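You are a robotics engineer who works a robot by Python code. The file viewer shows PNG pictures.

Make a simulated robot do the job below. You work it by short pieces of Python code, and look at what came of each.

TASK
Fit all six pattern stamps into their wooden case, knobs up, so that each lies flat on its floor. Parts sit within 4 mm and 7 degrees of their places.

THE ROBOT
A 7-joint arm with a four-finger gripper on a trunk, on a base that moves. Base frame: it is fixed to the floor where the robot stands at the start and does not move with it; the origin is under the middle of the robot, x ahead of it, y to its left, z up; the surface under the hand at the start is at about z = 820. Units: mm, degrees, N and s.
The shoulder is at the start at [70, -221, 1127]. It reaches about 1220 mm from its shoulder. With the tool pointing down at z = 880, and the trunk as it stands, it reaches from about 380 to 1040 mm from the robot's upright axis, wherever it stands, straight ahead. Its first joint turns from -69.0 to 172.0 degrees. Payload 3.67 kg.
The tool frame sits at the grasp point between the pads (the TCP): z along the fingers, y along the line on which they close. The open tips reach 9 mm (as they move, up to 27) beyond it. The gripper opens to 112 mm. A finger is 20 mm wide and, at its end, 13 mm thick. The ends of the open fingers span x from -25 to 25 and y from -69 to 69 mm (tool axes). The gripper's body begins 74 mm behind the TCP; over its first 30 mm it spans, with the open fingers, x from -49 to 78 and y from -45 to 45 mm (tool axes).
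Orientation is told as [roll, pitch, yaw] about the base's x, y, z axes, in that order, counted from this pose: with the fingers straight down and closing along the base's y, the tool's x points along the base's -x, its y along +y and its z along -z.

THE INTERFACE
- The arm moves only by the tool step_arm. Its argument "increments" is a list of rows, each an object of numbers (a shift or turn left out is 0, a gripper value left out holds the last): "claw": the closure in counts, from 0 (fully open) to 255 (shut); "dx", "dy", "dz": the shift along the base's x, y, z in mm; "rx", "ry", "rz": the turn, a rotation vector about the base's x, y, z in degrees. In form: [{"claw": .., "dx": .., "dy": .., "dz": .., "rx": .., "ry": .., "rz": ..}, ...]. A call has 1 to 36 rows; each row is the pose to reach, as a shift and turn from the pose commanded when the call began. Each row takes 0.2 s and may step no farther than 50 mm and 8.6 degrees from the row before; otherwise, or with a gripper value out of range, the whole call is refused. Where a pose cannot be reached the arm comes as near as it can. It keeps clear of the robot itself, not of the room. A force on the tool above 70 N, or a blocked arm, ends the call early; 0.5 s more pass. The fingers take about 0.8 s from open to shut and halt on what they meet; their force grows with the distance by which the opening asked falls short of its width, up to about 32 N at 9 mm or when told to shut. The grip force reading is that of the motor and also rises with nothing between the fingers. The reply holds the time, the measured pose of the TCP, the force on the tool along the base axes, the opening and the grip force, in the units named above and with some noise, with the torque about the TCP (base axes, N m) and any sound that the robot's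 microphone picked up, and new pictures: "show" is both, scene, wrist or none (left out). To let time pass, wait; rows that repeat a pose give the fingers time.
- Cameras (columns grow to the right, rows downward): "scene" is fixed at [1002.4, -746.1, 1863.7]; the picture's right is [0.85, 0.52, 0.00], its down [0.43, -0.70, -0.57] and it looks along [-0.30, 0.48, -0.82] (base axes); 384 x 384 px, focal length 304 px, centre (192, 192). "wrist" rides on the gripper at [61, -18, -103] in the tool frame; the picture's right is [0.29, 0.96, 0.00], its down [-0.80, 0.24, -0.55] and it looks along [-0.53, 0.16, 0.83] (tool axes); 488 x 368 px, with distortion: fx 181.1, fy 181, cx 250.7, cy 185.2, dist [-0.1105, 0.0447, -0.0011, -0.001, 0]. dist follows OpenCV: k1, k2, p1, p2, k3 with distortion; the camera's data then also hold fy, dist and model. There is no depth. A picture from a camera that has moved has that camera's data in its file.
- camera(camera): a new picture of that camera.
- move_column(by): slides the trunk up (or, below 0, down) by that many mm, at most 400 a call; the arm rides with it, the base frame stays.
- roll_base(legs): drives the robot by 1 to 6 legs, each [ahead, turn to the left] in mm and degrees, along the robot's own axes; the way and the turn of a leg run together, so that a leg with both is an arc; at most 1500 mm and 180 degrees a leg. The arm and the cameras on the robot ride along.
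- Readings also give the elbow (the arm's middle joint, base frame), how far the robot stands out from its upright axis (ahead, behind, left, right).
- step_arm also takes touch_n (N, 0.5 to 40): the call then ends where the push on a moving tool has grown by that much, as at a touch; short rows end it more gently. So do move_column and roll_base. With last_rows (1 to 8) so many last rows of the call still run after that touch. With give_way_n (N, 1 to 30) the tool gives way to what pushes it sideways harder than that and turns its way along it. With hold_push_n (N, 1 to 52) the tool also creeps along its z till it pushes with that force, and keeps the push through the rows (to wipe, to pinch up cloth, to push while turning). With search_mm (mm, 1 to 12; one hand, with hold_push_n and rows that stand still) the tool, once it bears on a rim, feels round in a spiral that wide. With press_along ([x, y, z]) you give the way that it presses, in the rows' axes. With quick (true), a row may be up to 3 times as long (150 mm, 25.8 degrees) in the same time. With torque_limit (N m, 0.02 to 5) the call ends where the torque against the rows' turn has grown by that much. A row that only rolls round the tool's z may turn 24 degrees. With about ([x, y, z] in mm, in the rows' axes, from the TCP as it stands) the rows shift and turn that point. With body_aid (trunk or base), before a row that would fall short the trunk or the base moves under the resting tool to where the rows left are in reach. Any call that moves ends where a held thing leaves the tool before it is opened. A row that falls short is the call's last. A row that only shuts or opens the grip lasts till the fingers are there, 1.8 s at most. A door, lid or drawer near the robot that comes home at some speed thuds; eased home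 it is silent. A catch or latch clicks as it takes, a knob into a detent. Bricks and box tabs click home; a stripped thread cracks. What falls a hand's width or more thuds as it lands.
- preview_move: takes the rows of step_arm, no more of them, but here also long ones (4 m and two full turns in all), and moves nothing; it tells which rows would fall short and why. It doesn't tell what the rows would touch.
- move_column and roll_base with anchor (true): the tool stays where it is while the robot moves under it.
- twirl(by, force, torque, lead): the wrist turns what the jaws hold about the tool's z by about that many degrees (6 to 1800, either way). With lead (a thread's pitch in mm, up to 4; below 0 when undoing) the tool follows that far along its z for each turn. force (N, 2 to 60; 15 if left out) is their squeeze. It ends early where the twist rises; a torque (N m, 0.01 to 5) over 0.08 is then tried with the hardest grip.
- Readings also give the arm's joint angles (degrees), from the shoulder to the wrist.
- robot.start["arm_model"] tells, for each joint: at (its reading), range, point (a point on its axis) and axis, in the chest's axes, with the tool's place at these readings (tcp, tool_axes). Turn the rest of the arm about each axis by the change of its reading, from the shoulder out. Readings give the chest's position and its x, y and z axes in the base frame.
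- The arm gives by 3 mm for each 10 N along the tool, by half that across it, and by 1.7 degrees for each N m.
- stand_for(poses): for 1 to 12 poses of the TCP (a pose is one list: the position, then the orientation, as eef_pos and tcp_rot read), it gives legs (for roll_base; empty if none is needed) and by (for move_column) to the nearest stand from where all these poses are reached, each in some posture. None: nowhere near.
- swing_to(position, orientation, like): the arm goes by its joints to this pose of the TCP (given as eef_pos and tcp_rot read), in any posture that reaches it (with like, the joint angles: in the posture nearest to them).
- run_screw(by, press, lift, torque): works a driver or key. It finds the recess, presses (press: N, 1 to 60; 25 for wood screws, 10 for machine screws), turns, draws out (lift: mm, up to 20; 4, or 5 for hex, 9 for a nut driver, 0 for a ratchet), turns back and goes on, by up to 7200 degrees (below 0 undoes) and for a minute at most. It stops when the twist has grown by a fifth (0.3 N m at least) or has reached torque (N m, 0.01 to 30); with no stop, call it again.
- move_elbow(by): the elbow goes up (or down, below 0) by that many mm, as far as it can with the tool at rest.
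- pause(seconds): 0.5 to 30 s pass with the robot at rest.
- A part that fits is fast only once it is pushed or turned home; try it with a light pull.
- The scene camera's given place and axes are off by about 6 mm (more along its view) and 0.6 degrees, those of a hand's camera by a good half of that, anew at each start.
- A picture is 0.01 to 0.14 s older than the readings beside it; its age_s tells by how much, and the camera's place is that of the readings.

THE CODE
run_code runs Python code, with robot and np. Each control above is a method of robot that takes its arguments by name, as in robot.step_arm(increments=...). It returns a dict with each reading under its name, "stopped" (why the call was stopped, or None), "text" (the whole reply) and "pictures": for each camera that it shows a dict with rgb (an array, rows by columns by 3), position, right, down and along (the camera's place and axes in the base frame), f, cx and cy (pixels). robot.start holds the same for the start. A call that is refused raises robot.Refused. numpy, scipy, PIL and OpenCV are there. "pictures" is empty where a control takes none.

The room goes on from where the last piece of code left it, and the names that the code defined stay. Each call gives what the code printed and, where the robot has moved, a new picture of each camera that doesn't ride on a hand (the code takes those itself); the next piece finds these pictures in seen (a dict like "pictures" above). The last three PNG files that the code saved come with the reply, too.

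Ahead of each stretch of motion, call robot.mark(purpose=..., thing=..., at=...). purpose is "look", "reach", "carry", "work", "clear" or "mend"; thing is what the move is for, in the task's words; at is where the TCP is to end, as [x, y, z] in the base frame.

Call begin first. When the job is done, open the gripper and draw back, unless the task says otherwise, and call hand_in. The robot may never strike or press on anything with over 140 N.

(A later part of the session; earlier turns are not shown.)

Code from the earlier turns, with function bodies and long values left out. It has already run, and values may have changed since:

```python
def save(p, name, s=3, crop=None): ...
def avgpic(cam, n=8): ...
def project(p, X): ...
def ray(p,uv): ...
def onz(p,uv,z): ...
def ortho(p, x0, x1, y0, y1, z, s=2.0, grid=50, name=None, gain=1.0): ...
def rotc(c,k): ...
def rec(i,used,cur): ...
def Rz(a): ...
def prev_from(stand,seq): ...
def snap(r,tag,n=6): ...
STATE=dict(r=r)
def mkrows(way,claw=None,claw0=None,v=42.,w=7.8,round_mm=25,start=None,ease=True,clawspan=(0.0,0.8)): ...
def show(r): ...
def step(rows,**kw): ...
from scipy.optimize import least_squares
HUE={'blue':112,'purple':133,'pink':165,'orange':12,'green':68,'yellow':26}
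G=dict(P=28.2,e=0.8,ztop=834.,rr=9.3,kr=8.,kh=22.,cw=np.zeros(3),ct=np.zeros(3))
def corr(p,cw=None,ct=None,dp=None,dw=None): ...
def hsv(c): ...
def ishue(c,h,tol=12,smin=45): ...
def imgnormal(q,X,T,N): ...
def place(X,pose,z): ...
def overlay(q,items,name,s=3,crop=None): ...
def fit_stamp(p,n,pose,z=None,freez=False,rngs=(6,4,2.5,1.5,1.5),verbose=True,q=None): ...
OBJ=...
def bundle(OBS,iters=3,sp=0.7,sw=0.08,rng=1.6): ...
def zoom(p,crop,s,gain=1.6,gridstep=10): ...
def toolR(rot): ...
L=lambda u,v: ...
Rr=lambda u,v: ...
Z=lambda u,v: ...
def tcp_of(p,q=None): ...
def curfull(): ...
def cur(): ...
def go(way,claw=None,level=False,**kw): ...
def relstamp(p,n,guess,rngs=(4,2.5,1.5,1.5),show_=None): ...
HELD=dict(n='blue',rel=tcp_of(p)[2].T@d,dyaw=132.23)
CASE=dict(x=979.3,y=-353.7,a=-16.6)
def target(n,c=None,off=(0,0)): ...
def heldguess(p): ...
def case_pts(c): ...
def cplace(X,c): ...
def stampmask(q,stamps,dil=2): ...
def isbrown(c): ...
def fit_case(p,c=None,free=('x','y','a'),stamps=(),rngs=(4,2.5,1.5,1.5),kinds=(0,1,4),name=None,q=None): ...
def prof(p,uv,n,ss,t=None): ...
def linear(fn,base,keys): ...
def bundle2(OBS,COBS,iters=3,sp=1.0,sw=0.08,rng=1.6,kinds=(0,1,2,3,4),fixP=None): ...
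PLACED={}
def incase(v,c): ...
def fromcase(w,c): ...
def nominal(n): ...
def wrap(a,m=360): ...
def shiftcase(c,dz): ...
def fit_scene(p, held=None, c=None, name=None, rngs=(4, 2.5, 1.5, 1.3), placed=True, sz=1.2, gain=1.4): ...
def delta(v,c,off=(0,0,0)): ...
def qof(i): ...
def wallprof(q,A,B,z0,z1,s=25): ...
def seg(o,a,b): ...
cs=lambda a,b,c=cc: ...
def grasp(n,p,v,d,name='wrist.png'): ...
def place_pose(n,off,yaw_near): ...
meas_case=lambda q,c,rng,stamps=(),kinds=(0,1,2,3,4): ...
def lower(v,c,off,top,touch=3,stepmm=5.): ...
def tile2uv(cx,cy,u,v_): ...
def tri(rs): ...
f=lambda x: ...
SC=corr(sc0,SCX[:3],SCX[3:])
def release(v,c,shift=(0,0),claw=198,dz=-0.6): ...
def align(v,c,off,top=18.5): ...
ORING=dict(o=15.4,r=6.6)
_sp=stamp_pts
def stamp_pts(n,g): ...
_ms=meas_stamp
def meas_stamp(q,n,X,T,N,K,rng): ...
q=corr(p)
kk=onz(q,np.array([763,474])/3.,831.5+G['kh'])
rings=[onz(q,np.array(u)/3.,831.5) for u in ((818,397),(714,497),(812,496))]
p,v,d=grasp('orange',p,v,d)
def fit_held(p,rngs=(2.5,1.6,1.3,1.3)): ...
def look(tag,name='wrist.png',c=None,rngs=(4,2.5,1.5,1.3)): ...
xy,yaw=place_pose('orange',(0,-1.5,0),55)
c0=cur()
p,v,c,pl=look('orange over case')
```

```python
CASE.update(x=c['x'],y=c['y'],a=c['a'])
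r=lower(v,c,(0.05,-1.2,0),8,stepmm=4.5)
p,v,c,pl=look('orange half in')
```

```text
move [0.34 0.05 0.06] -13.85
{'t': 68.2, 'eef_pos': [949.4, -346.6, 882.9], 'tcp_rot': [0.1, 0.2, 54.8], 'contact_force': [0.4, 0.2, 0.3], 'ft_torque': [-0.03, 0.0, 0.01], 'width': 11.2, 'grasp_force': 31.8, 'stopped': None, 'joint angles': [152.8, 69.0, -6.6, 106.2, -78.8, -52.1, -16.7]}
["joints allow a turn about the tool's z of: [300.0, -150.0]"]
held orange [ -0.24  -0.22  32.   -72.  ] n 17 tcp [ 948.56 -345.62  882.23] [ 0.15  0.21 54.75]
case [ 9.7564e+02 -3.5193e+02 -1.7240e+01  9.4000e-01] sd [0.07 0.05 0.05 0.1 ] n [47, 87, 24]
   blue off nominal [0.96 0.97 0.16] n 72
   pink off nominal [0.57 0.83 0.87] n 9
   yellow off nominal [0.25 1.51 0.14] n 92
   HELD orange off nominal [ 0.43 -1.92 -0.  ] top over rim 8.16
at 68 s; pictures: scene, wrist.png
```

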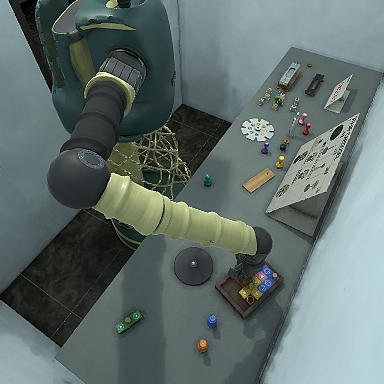

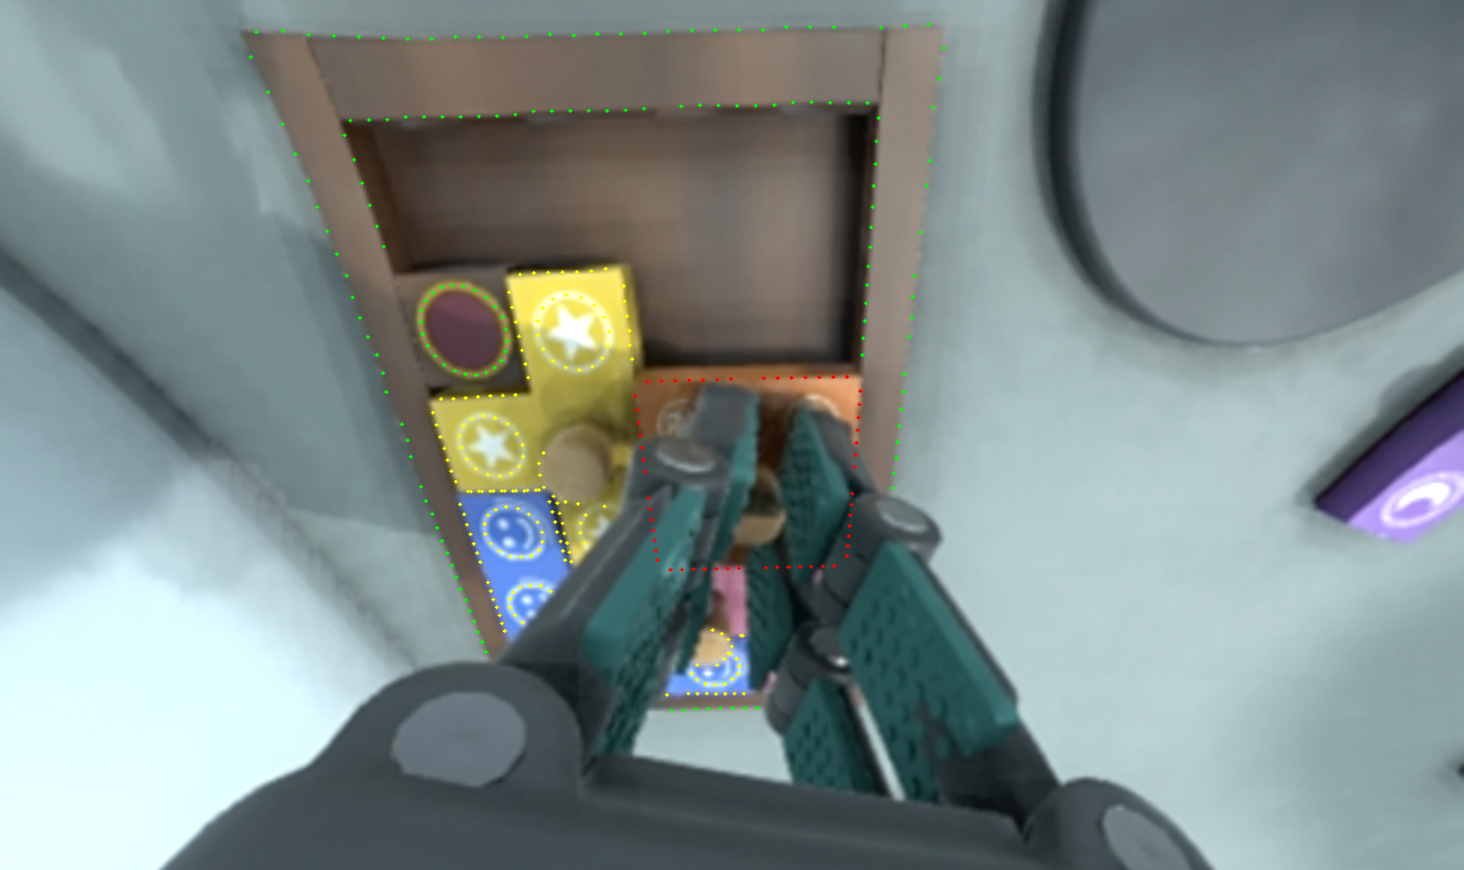

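```python
CASE.update(x=c['x'],y=c['y'],a=c['a'])
r=lower(v,c,(0.3,1.15,0),1.2,stepmm=2.)
p,v,c,pl=look('orange down')
```

```text
move [0.79 2.97 0.  ] -6.96
{'t': 69.7, 'eef_pos': [951.6, -344.2, 878.1], 'tcp_rot': [0.1, 0.2, 54.8], 'contact_force': [0.2, -0.4, -0.6], 'ft_torque': [0.0, -0.01, 0.0], 'width': 11.2, 'grasp_force': 31.7, 'stopped': "stopped in row 5: the force on the tool changed by as much as was asked; the commanded pose now lies on the row's line, as far along as the tool got", 'joint angles': [151.2, 68.7, -5.5, 106.0, -78.8, -51.6, -16.4]}
["joints allow a turn about the tool's z of: [300.0, -150.0]", "stopped in row 5: the force on the tool changed by as much as was asked; the commanded pose now lies on the row's line, as far along as the tool got"]
held orange [ -0.2   -0.23  31.91 -71.98] n 16 tcp [ 949.47 -341.81  877.34] [ 0.15  0.2  54.75]
case [ 9.7531e+02 -3.5145e+02 -1.7300e+01  5.0000e-01] sd [0.07 0.05 0.06 0.09] n [49, 64, 24]
   blue off nominal [0.96 1.05 0.19] n 72
   pink off nominal [0.67 0.87 0.88] n 9
   yellow off nominal [0.32 1.5  0.19] n 94
   HELD orange off nominal [0.63 1.55 0.08] top over rim 3.8
at 70 s; pictures: scene, wrist.png
```

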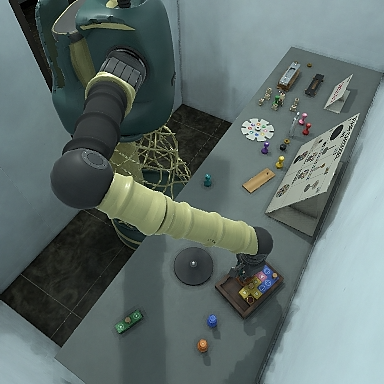

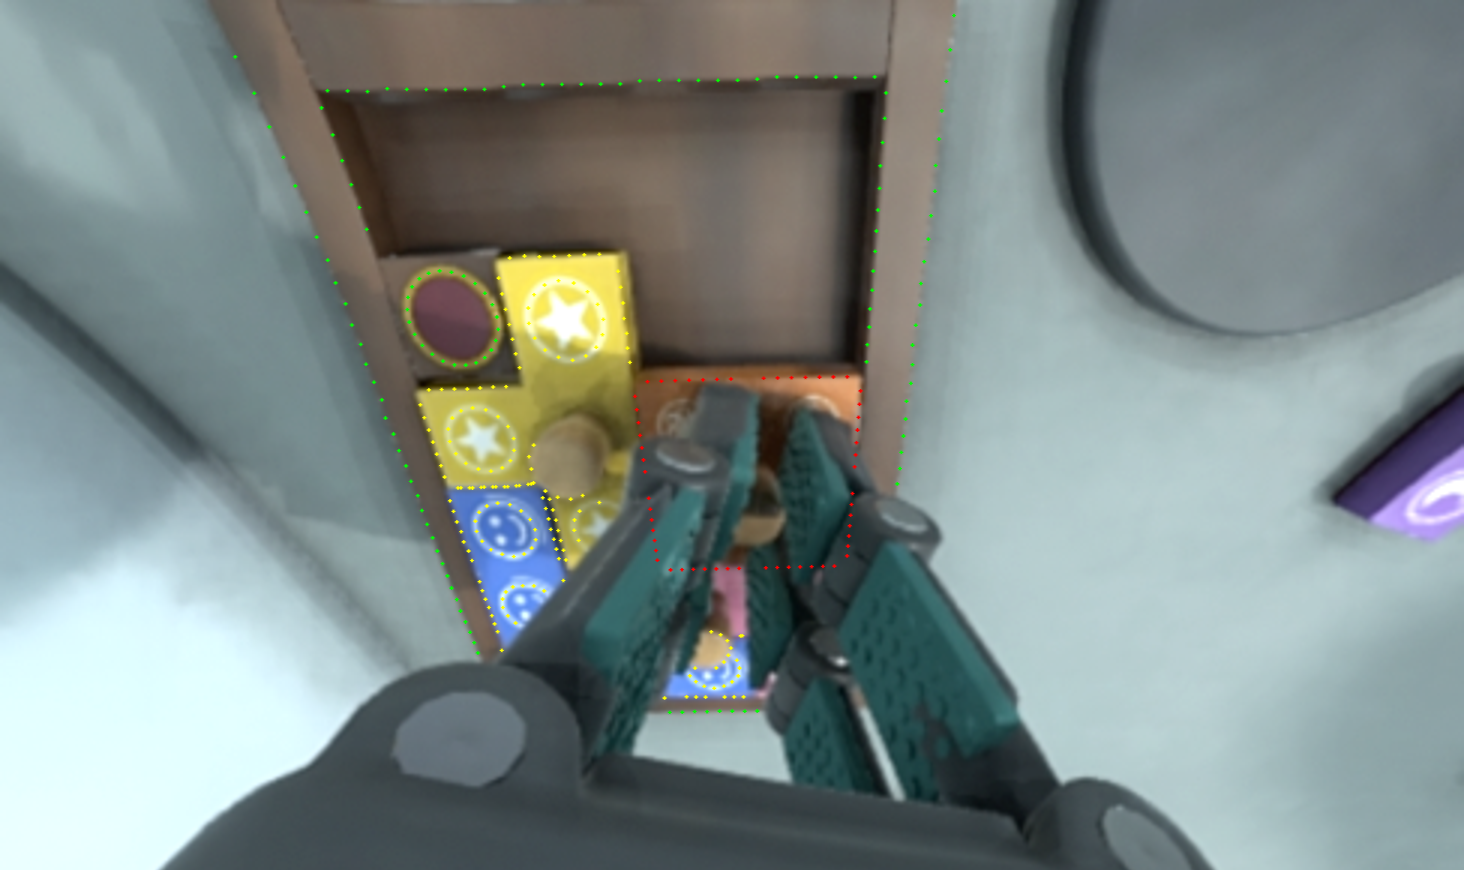

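```python
CASE.update(x=c['x'],y=c['y'],a=c['a']); PLACED['blue']=nominal('blue')+[0.7,1.0,0.1]; PLACED['yellow']=nominal('yellow')+[0.2,1.45,0.2]
p,c,pl=release(v,c,(0,0),dz=-0.8); PLACED['orange']=pl['orange']
k=OBJ['purple'][1]; c0=cur()
robot.mark(purpose='reach',thing='purple pattern stamp',at=[k[0],k[1],864])
r=go([(c0[0],c0[1],922,c0[3]),(k[0]+18,k[1]-5,920,20),(k[0],k[1],892,20)],claw=172,clawspan=(0.35,0.8),round_mm=20)
p=snap(r,'above purple'); v,d=relstamp(p,'purple',k,rngs=(6,4,2.5,1.5,1.5),show_='wrist.png')
```

```text
{'t': 71.7, 'eef_pos': [951.1, -344.2, 878.5], 'tcp_rot': [0.2, 0.1, 54.8], 'contact_force': [0.2, 1.1, -0.2], 'ft_torque': [-0.01, -0.03, 0.01], 'width': 24.4, 'grasp_force': 0.1, 'stopped': None, 'joint angles': [151.3, 68.7, -5.6, 106.0, -78.6, -51.6, -16.6]}
['mean force: [-0.13, -0.07, 0.09]', "joints allow a turn about the tool's z of: [300.0, -150.0]"]
case [ 9.7525e+02 -3.5142e+02 -1.7300e+01  5.7000e-01] sd [0.07 0.05 0.06 0.09] n [49, 66, 24]
   blue off nominal [0.86 1.03 0.24] n 76
   pink off nominal [0.56 1.12 0.73] n 33
   yellow off nominal [0.36 1.44 0.15] n 81
   orange off nominal [ 0.48  1.75 -0.02] n 22
{'t': 74.2, 'eef_pos': [731.4, -286.5, 892.7], 'tcp_rot': [0.2, 0.1, 20.1], 'contact_force': [-0.5, 0.3, -0.1], 'ft_torque': [0.0, -0.02, -0.02], 'width': 36.0, 'grasp_force': 0.0, 'stopped': None, 'joint angles': [156.0, 44.0, -30.1, 136.7, -95.6, -20.3, 49.2]}
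["joints allow a turn about the tool's z of: [120.0, -290.0]"]
tcp_c [ 729.7  -285.2   891.71] [ 0.12  0.22 20.13] err [-0.08  0.32 -0.29]
purple above purple [ 727.82 -285.14   53.59  832.52] n [42, 28, 3] mad 0.1
  tcp [ 729.7  -285.2   891.71] [ 0.12  0.22 20.13] rel base [ -1.87   0.06 -59.19] rel tool [ 1.51  0.58 59.2 ] dyaw 33.46
at 74 s; pictures: scene, o1.png, wrist.png
```

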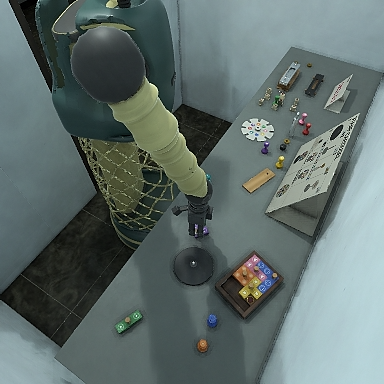

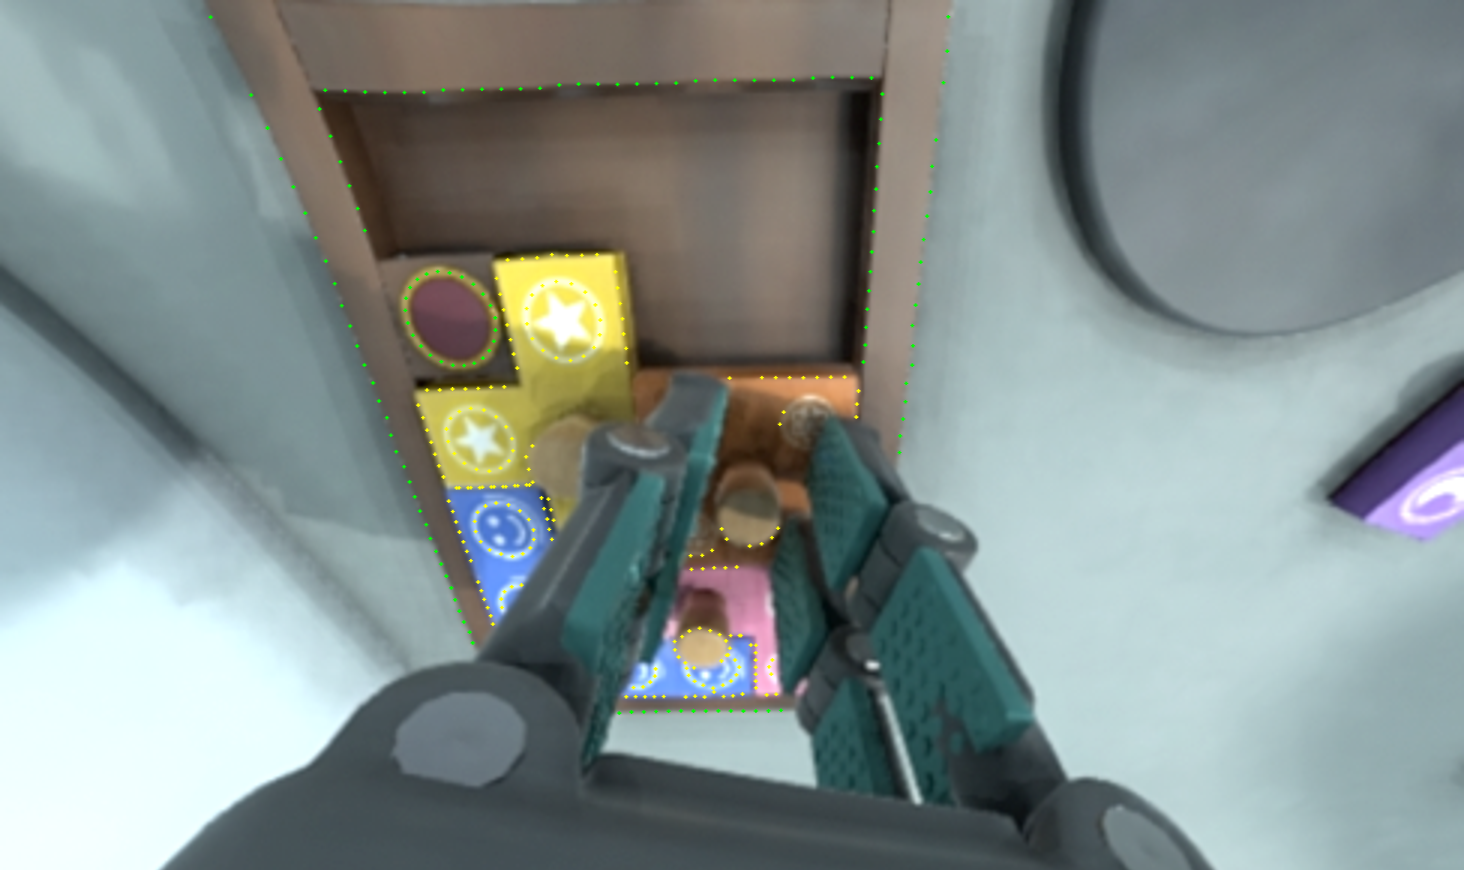

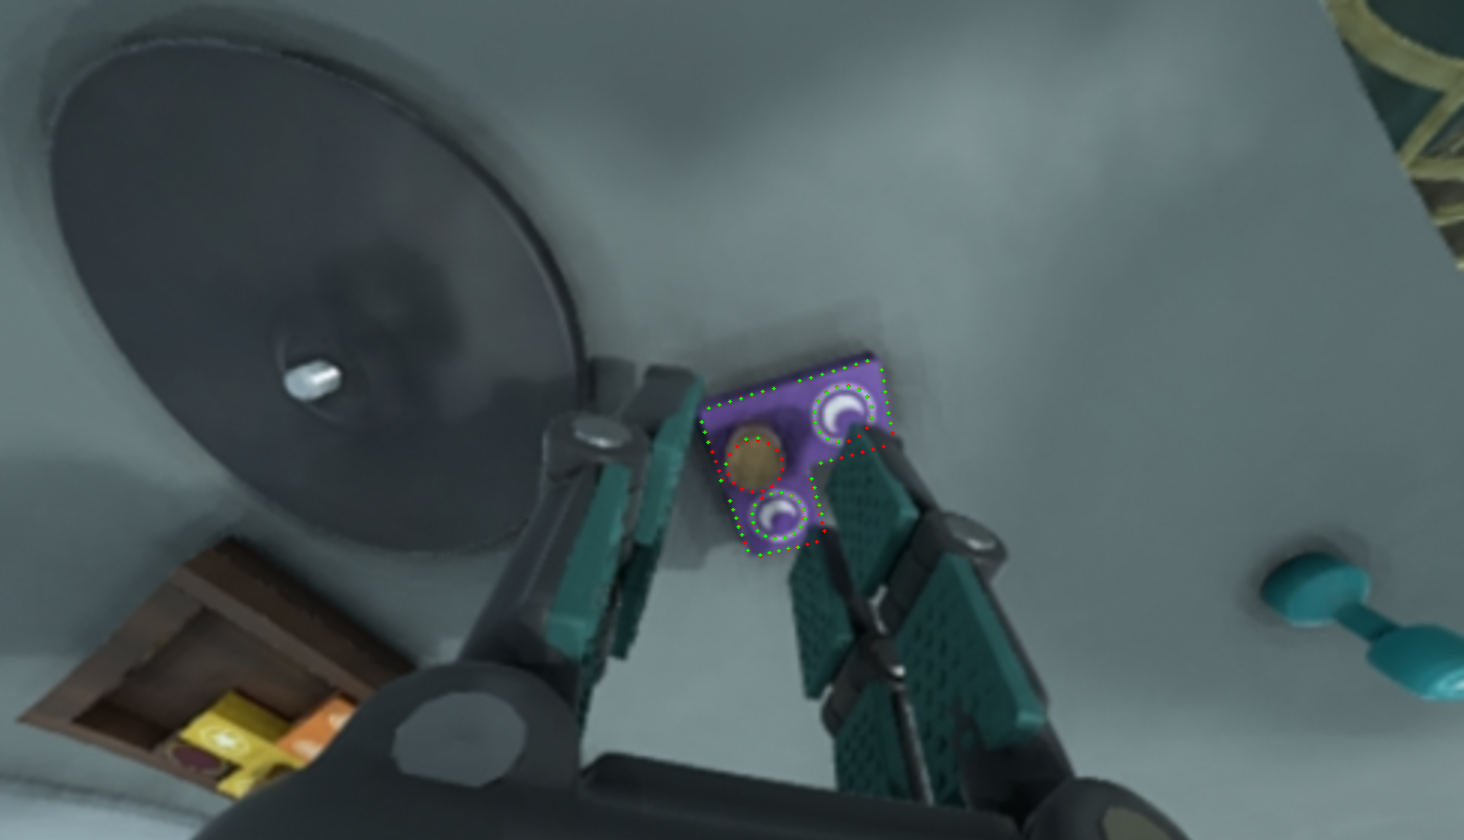

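```python
p,v,d=grasp('purple',p,v,d); fit_held(p)
CASE.update(x=976.5,y=-352.8,a=-17.2); PLACED['pink']=nominal('pink')+[0.45,1.0,0.5]
xy,yaw=place_pose('purple',(0.1,0.7,0),-141); print(xy,yaw); c0=cur()
way=[(c0[0],c0[1],915,c0[3]-8),(xy[0]-6,xy[1]+3,928,yaw),(xy[0],xy[1],920,yaw),(xy[0],xy[1],896,yaw)]
rows=mkrows(way,round_mm=18,w=8.2); print(len(rows)); print(robot.preview_move(increments=rows)['text'])
```

```text
{'t': 76.8, 'eef_pos': [728.9, -284.5, 865.2], 'tcp_rot': [0.1, 0.2, 20.0], 'contact_force': [0.2, 0.4, 0.3], 'ft_torque': [0.01, 0.02, -0.02], 'width': 11.3, 'grasp_force': 27.2, 'stopped': None, 'joint angles': [152.9, 47.7, -28.2, 135.7, -103.5, -22.2, 55.8]}
['mean force: [0.08, -0.14, 0.16]', "joints allow a turn about the tool's z of: [120.0, -290.0]"]
purple grip purple [ 728.13 -284.65   54.91  832.63] n [13, 6, 0] mad 0.1
  tcp [ 728.14 -284.2   863.28] [ 0.19  0.36 20.08] rel base [-1.000e-02 -4.500e-01 -3.065e+01] rel tool [-3.000e-02 -5.200e-01  3.065e+01] dyaw 34.82
held purple [-0.31 -0.27 30.94 35.4 ] n 20 tcp [ 728.14 -284.2   863.28] [ 0.19  0.36 20.08]
[ 924.66883571 -379.89036083] -142.60178515621624
23
every row is in reach
at 77 s; pictures: scene, wrist.png
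```

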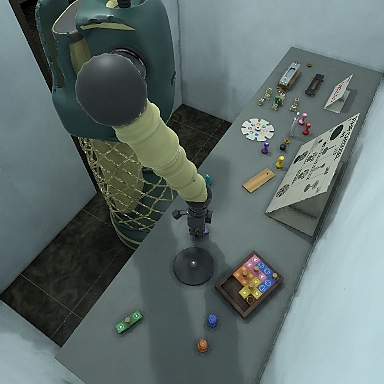

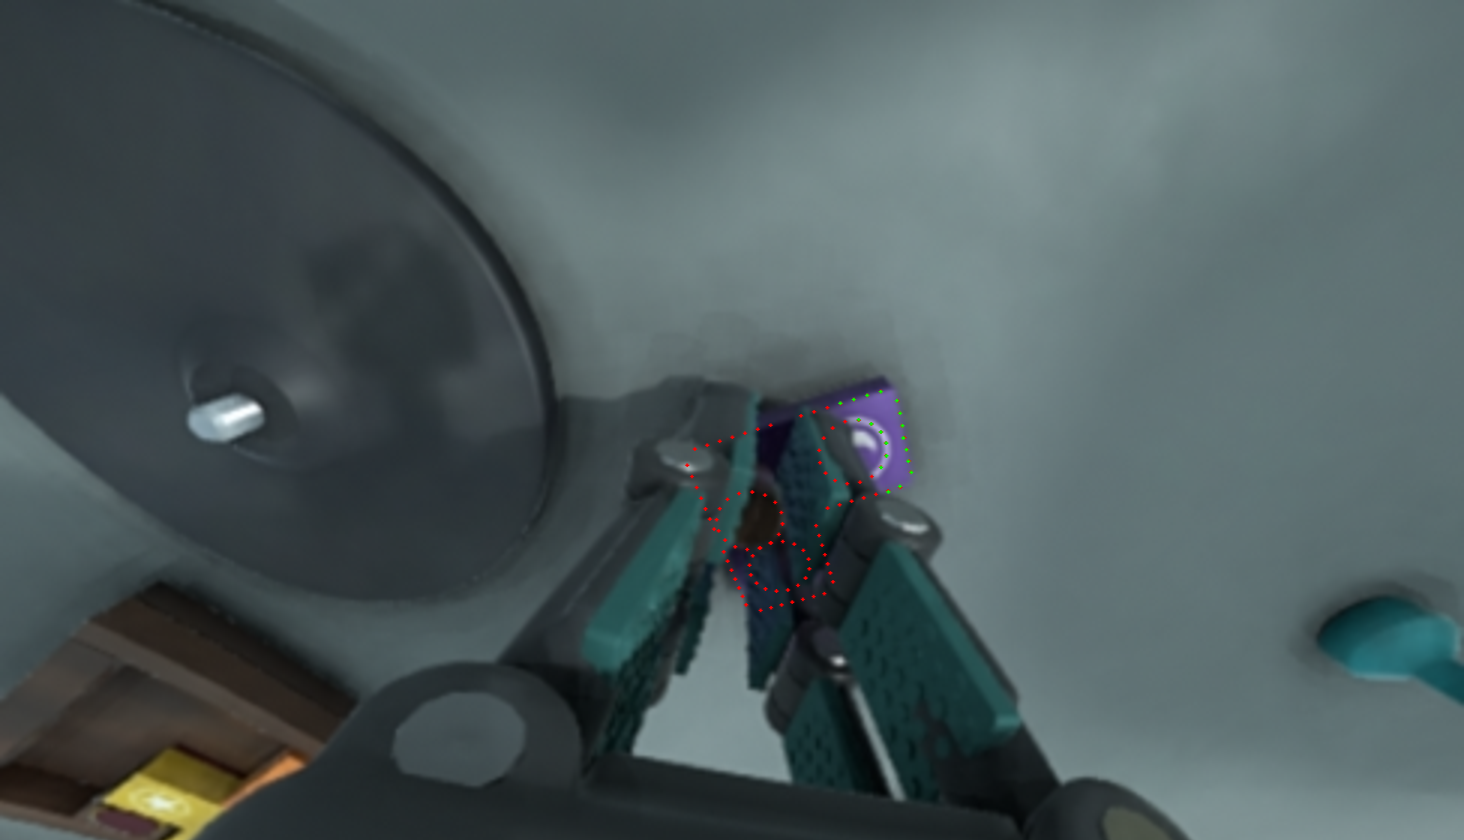

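```python
robot.mark(purpose='carry',thing='purple pattern stamp',at=[xy[0],xy[1],875])
r=go(way,round_mm=18,w=8.2)
p,v,c,pl=look('purple over case',rngs=(6,4,2.5,1.5,1.3))
```

```text
{'t': 81.9, 'eef_pos': [925.6, -381.6, 896.7], 'tcp_rot': [0.2, 0.0, -142.6], 'contact_force': [-1.6, 0.1, 0.2], 'ft_torque': [0.03, 0.01, 0.01], 'width': 11.3, 'grasp_force': 26.2, 'stopped': None, 'joint angles': [142.0, 36.4, -29.3, 108.4, -16.9, -21.9, 135.1]}
["joints allow a turn about the tool's z of: [110.0, -350.0]"]
tcp_c [ 927.09 -384.55  896.66] [ 1.9000e-01  1.0000e-01 -1.4268e+02] err [ 2.43 -4.66  0.66]
held purple [-0.23 -0.26 30.85 35.36] n 19 tcp [ 927.09 -384.55  896.66] [ 1.9000e-01  1.0000e-01 -1.4268e+02]
case [ 9.7720e+02 -3.5577e+02 -1.7300e+01  8.9000e-01] sd [0.08 0.13 0.09 0.13] n [15, 50, 24]
   blue off nominal [0.77 0.7  0.13] n 43
   pink off nominal [0.43 1.08 0.46] n 76
   yellow off nominal [0.23 1.28 0.23] n 120
   orange off nominal [0.5  1.54 0.08] n 115
   HELD purple off nominal [ 2.5  -0.43 -0.01] top over rim 23.79
at 82 s; pictures: scene, wrist.png
```

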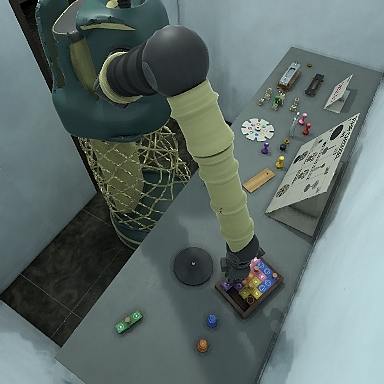

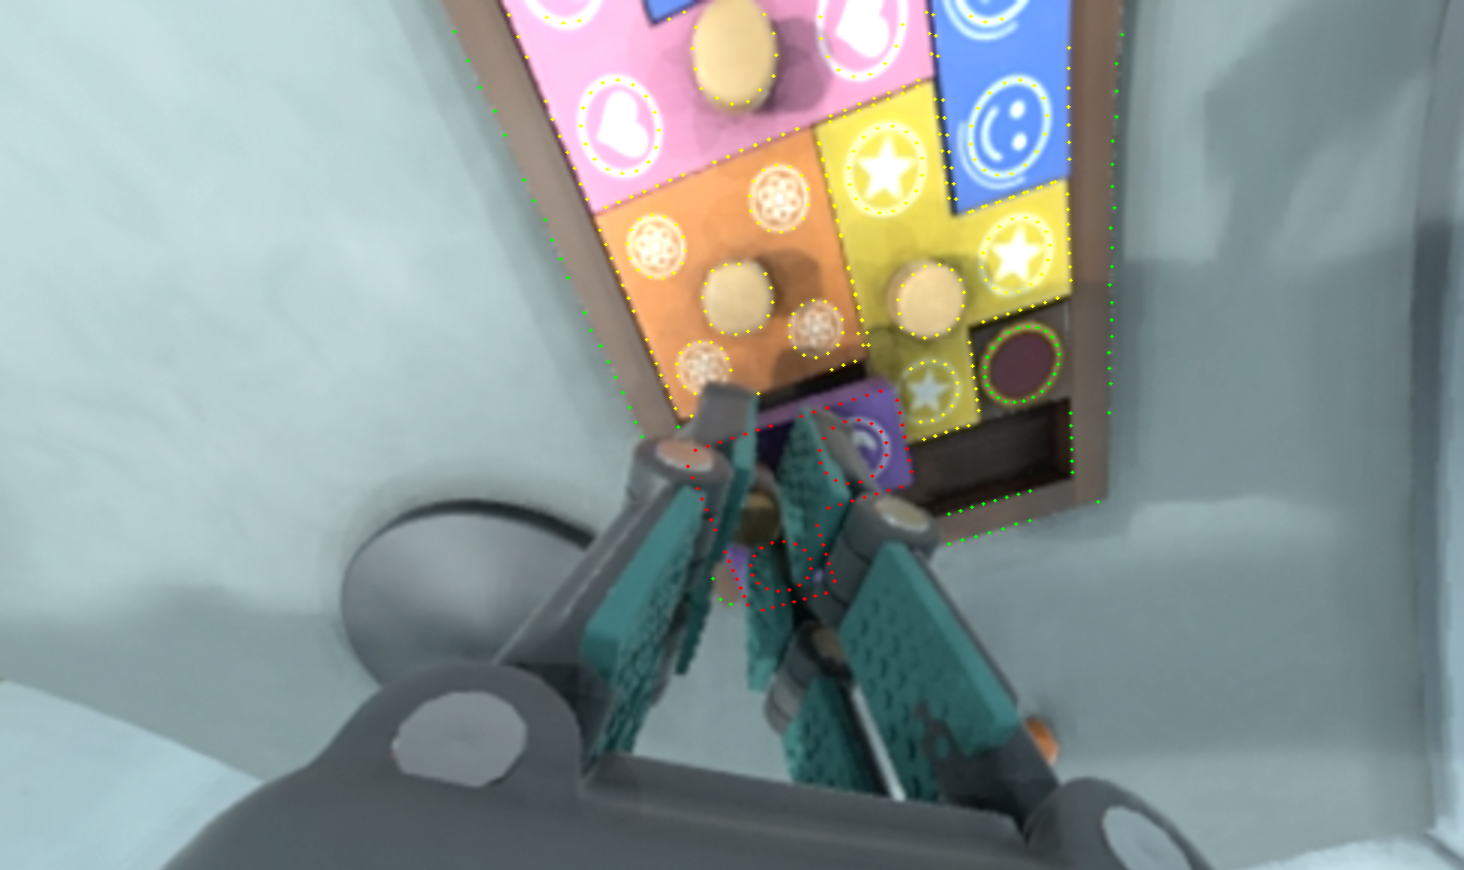

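```python
CASE.update(x=c['x'],y=c['y'],a=c['a']); PLACED.update(pl)
r=align(v,c,(0.05,0.7,0),19)
p,v,c,pl=look('purple aligned')
```

```text
move [-2.    1.81  0.01] -4.79
{'t': 82.5, 'eef_pos': [924.2, -379.1, 892.8], 'tcp_rot': [0.2, 0.0, -142.6], 'contact_force': [-0.1, 0.3, -0.2], 'ft_torque': [0.02, 0.03, 0.03], 'width': 11.3, 'grasp_force': 27.1, 'stopped': None, 'joint angles': [141.6, 36.4, -29.1, 108.6, -16.8, -21.3, 135.1]}
["joints allow a turn about the tool's z of: [110.0, -350.0]"]
held purple [-0.23 -0.26 30.9  35.34] n 20 tcp [ 925.77 -383.06  891.16] [ 2.5000e-01  1.2000e-01 -1.4261e+02]
case [ 977.81 -355.69  -17.17    0.  ] sd [0.08 0.13 0.09 0.12] n [16, 49, 24]
   blue off nominal [0.82 0.57 0.08] n 42
   pink off nominal [0.48 1.07 0.38] n 71
   yellow off nominal [0.2  1.16 0.15] n 123
   orange off nominal [0.57 1.81 0.02] n 108
   HELD purple off nominal [ 0.16  0.42 -0.1 ] top over rim 19.13
at 83 s; pictures: scene, wrist.png
```

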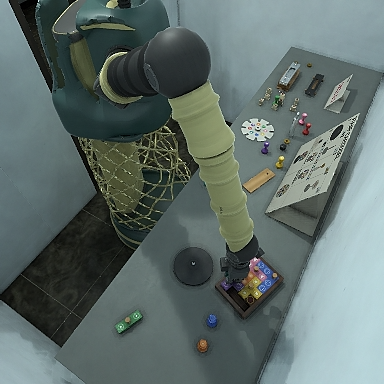

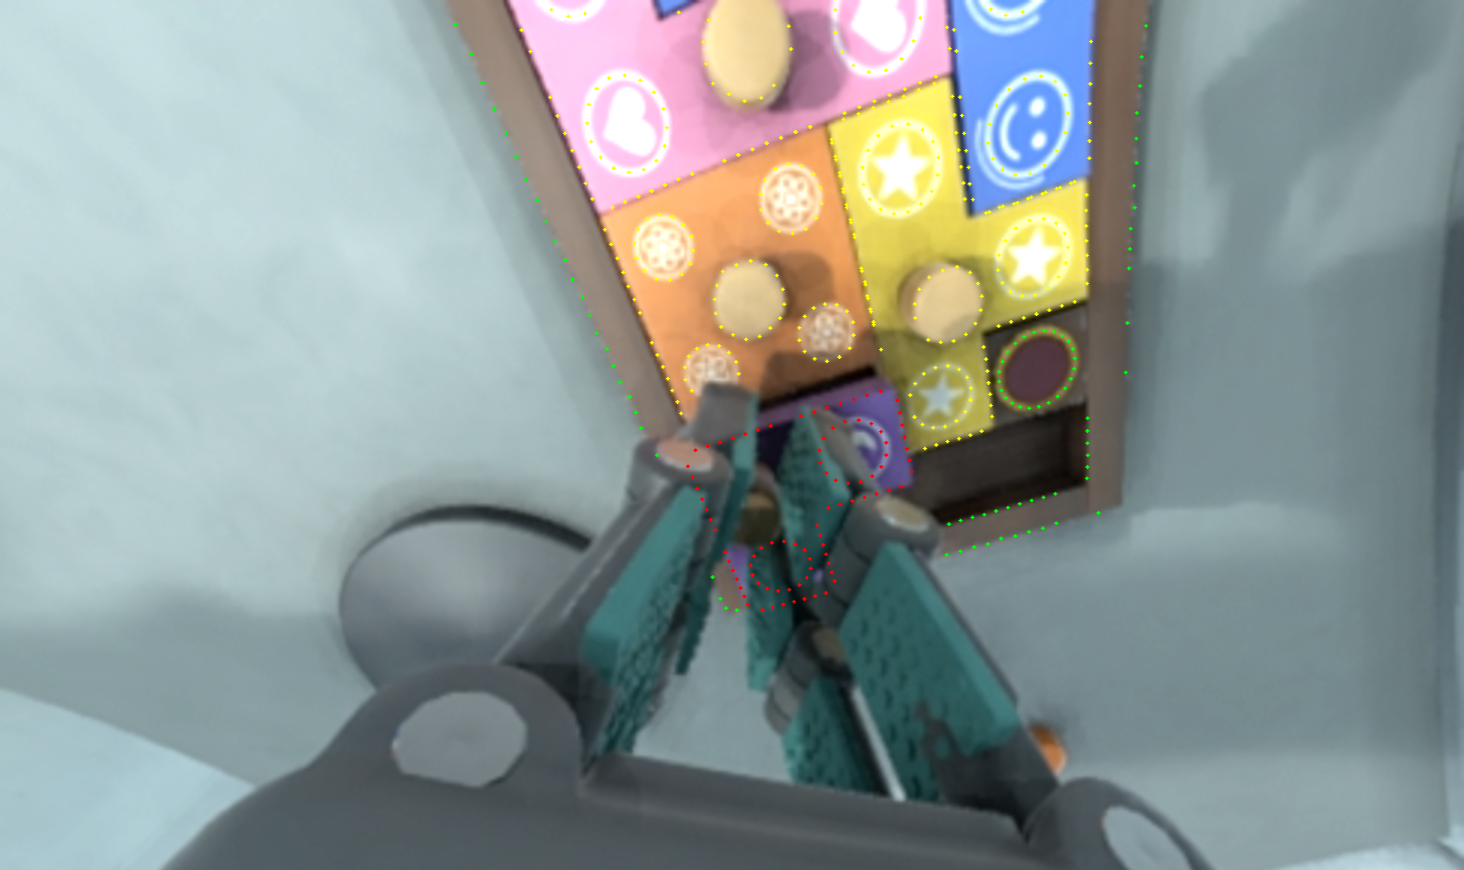

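```python
CASE.update(x=c['x'],y=c['y'],a=c['a'])
r=lower(v,c,(0.05,0.7,0),8,stepmm=4)
p,v,c,pl=look('purple half in')
```

```text
move [-0.03  0.3   0.1 ] -11.13
{'t': 83.7, 'eef_pos': [923.7, -380.6, 880.8], 'tcp_rot': [0.1, 0.0, -142.6], 'contact_force': [0.0, -0.2, -0.2], 'ft_torque': [0.01, -0.02, -0.03], 'width': 11.3, 'grasp_force': 26.9, 'stopped': None, 'joint angles': [140.6, 37.5, -28.2, 108.2, -19.2, -20.6, 137.2]}
["joints allow a turn about the tool's z of: [110.0, -350.0]"]
held purple [-0.26 -0.27 31.   35.34] n 20 tcp [ 923.94 -383.34  879.49] [   0.21    0.17 -142.77]
case [ 9.7674e+02 -3.5530e+02 -1.7420e+01 -1.7000e-01] sd [0.09 0.13 0.09 0.12] n [18, 44, 24]
   blue off nominal [0.67 0.5  0.07] n 38
   pink off nominal [0.24 0.97 0.36] n 59
   yellow off nominal [0.13 1.09 0.23] n 126
   orange off nominal [0.43 1.75 0.26] n 107
   HELD purple off nominal [-0.2  -0.6  -0.01] top over rim 7.53
at 84 s; pictures: scene, wrist.png
```

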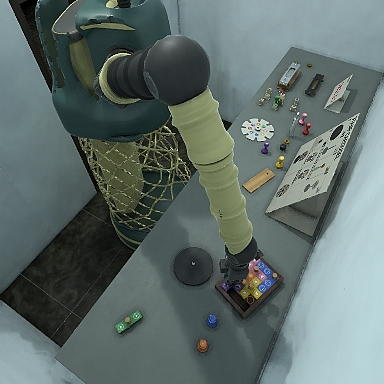

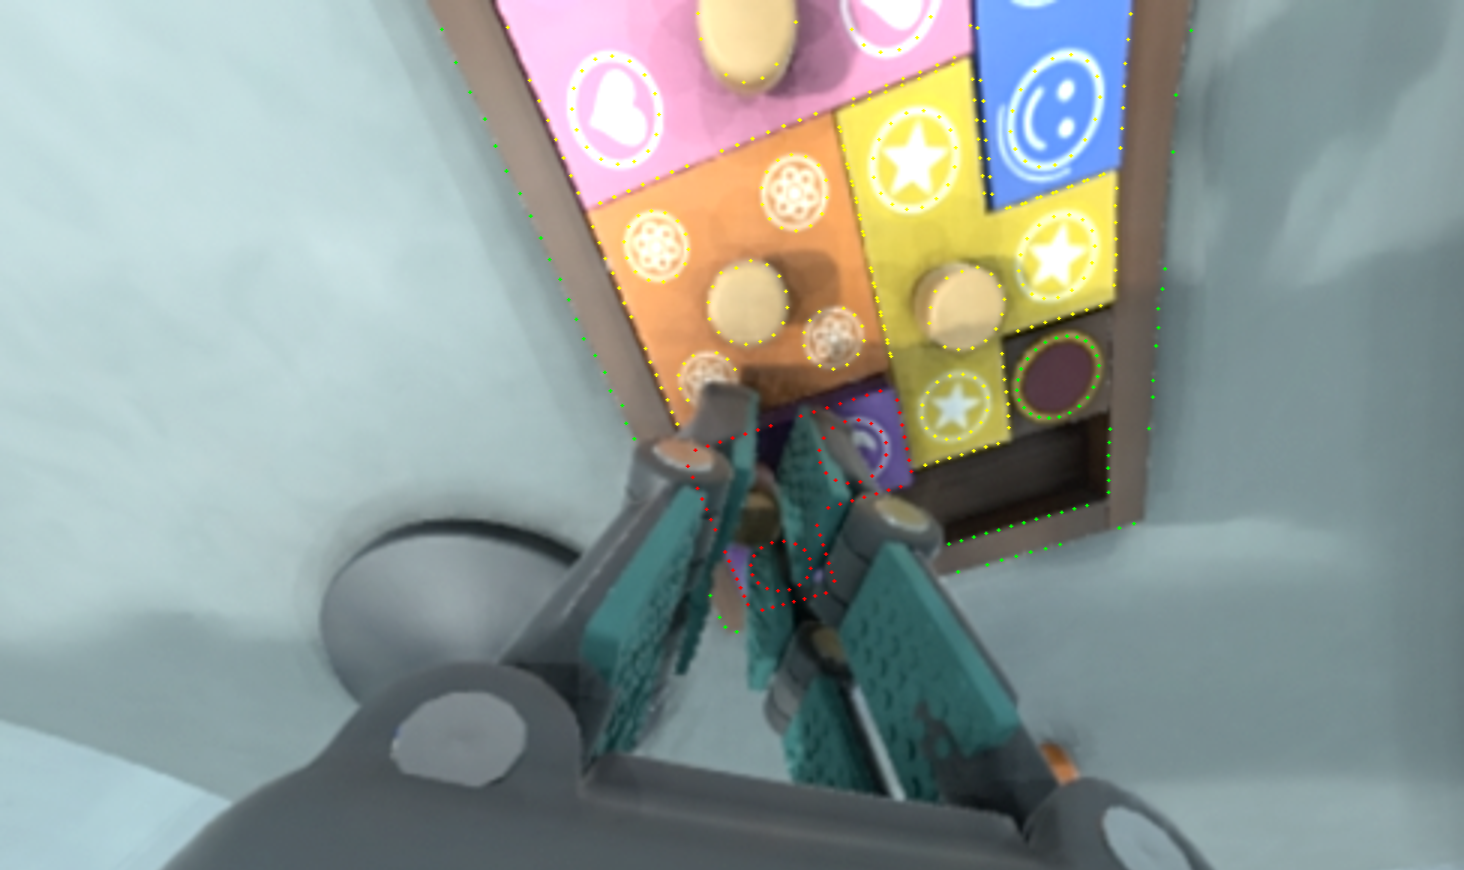

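```python
CASE.update(x=c['x'],y=c['y'],a=c['a'])
r=lower(v,c,(-0.6,1.4,0),1.2,stepmm=2.)
p,v,c,pl=look('purple down')
```

```text
move [0.22 2.03 0.01] -6.33
{'t': 85.3, 'eef_pos': [924.2, -378.9, 876.5], 'tcp_rot': [0.2, 0.0, -142.5], 'contact_force': [0.7, -0.5, -0.8], 'ft_torque': [-0.02, -0.03, 0.04], 'width': 11.3, 'grasp_force': 27.2, 'stopped': "stopped in row 5: the force on the tool changed by as much as was asked; the commanded pose now lies on the row's line, as far along as the tool got", 'joint angles': [139.9, 37.4, -27.9, 108.2, -18.9, -20.1, 137.1]}
["joints allow a turn about the tool's z of: [110.0, -350.0]", "stopped in row 5: the force on the tool changed by as much as was asked; the commanded pose now lies on the row's line, as far along as the tool got"]
held purple [-0.22 -0.25 31.13 35.2 ] n 18 tcp [ 924.14 -380.21  876.13] [ 2.3000e-01  5.0000e-02 -1.4261e+02]
case [ 9.7651e+02 -3.5506e+02 -1.7320e+01  5.5000e-01] sd [0.07 0.13 0.08 0.11] n [17, 50, 24]
   blue off nominal [0.68 0.55 0.16] n 39
   pink off nominal [0.33 0.98 0.27] n 64
   yellow off nominal [0.2  1.12 0.22] n 126
   orange off nominal [0.37 1.85 0.09] n 99
   HELD purple off nominal [-0.73  2.31 -0.09] top over rim 3.33
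at 85 s; pictures: scene, wrist.png
```

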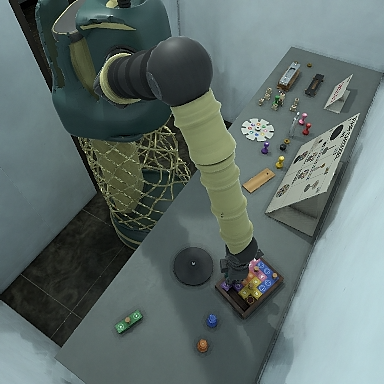

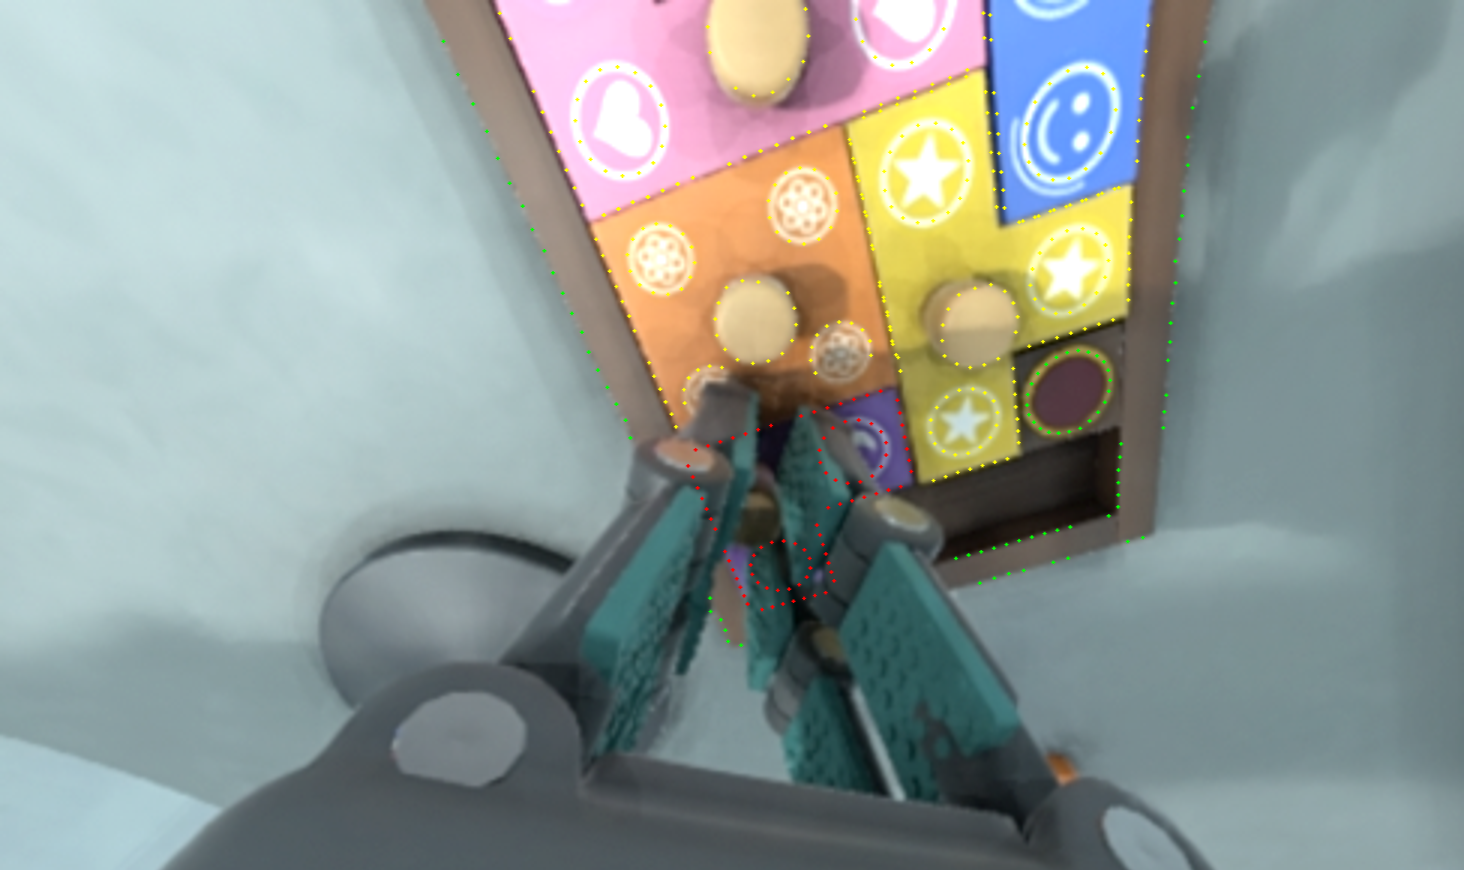

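```python
print('table right corner',onz(SC,np.array([165,1073])/3.,819).round())
CASE.update(x=c['x'],y=c['y'],a=c['a']); PLACED['orange']=nominal('orange')+[0.45,1.75,0.1]; PLACED['yellow']=nominal('yellow')+[0.2,1.25,0.2]
p,c,pl=release(v,c,(0,-0.8),dz=-0.4); PLACED['purple']=pl['purple']
k=OBJ['green'][1]; c0=cur()
way=[(c0[0],c0[1],925,c0[3]),(k[0]+14,k[1]+18,925,-112),(k[0],k[1],895,-112)]
print(robot.preview_move(increments=mkrows(way+[(k[0],k[1],862,-112)]))['text'])
robot.mark(purpose='reach',thing='green pattern stamp',at=[k[0],k[1],864])
r=go(way,claw=172,clawspan=(0.3,0.8),round_mm=20); print(r['elbow'])
p=snap(r,'above green'); v,d=relstamp(p,'green',k,rngs=(8,6,4,2.5,1.5,1.5),show_='wrist.png')
```

```text
table right corner [ 579. -866.  819.]
{'t': 86.3, 'eef_pos': [923.7, -379.2, 876.1], 'tcp_rot': [-0.2, 0.1, -142.6], 'contact_force': [0.3, 0.1, -1.0], 'ft_torque': [0.0, -0.04, 0.0], 'width': 25.2, 'grasp_force': 0.0, 'stopped': None, 'joint angles': [140.1, 37.8, -27.8, 108.0, -18.9, -20.7, 136.8]}
['mean force: [-0.04, 0.37, -0.09]', "joints allow a turn about the tool's z of: [110.0, -350.0]"]
case [ 976.49 -355.55  -17.4     1.13] sd [0.07 0.12 0.07 0.1 ] n [16, 52, 24]
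   blue off nominal [0.73 0.59 0.13] n 39
   pink off nominal [0.27 1.04 0.27] n 60
   yellow off nominal [0.22 1.16 0.28] n 134
   orange off nominal [ 0.19  1.81 -0.11] n 95
   purple off nominal [-0.74  1.84 -0.22] n 18
every row is in reach
{'t': 90.5, 'eef_pos': [706.9, -662.0, 895.3], 'tcp_rot': [0.0, 0.0, -111.9], 'contact_force': [1.0, -0.5, -0.5], 'ft_torque': [0.03, -0.02, 0.03], 'width': 36.6, 'grasp_force': 0.0, 'stopped': None, 'joint angles': [166.0, 48.1, -69.6, 109.3, -4.1, -20.6, 60.9]}
["joints allow a turn about the tool's z of: [170.0, -240.0]"]
tcp_c [ 707.46 -665.38  894.71] [ 8.0000e-02  1.1000e-01 -1.1177e+02] err [ 0.05  1.27 -0.29]
[575.8, -489.5, 1559.6]
green above green [ 708.43 -667.64   67.79  832.17] n [38, 31, 0] mad 0.19
  tcp [ 707.46 -665.38  894.71] [ 8.0000e-02  1.1000e-01 -1.1177e+02] rel base [  0.97  -2.27 -62.54] rel tool [-1.87  1.65 62.54] dyaw 179.56
at 91 s; pictures: scene, o1.png, wrist.png
```

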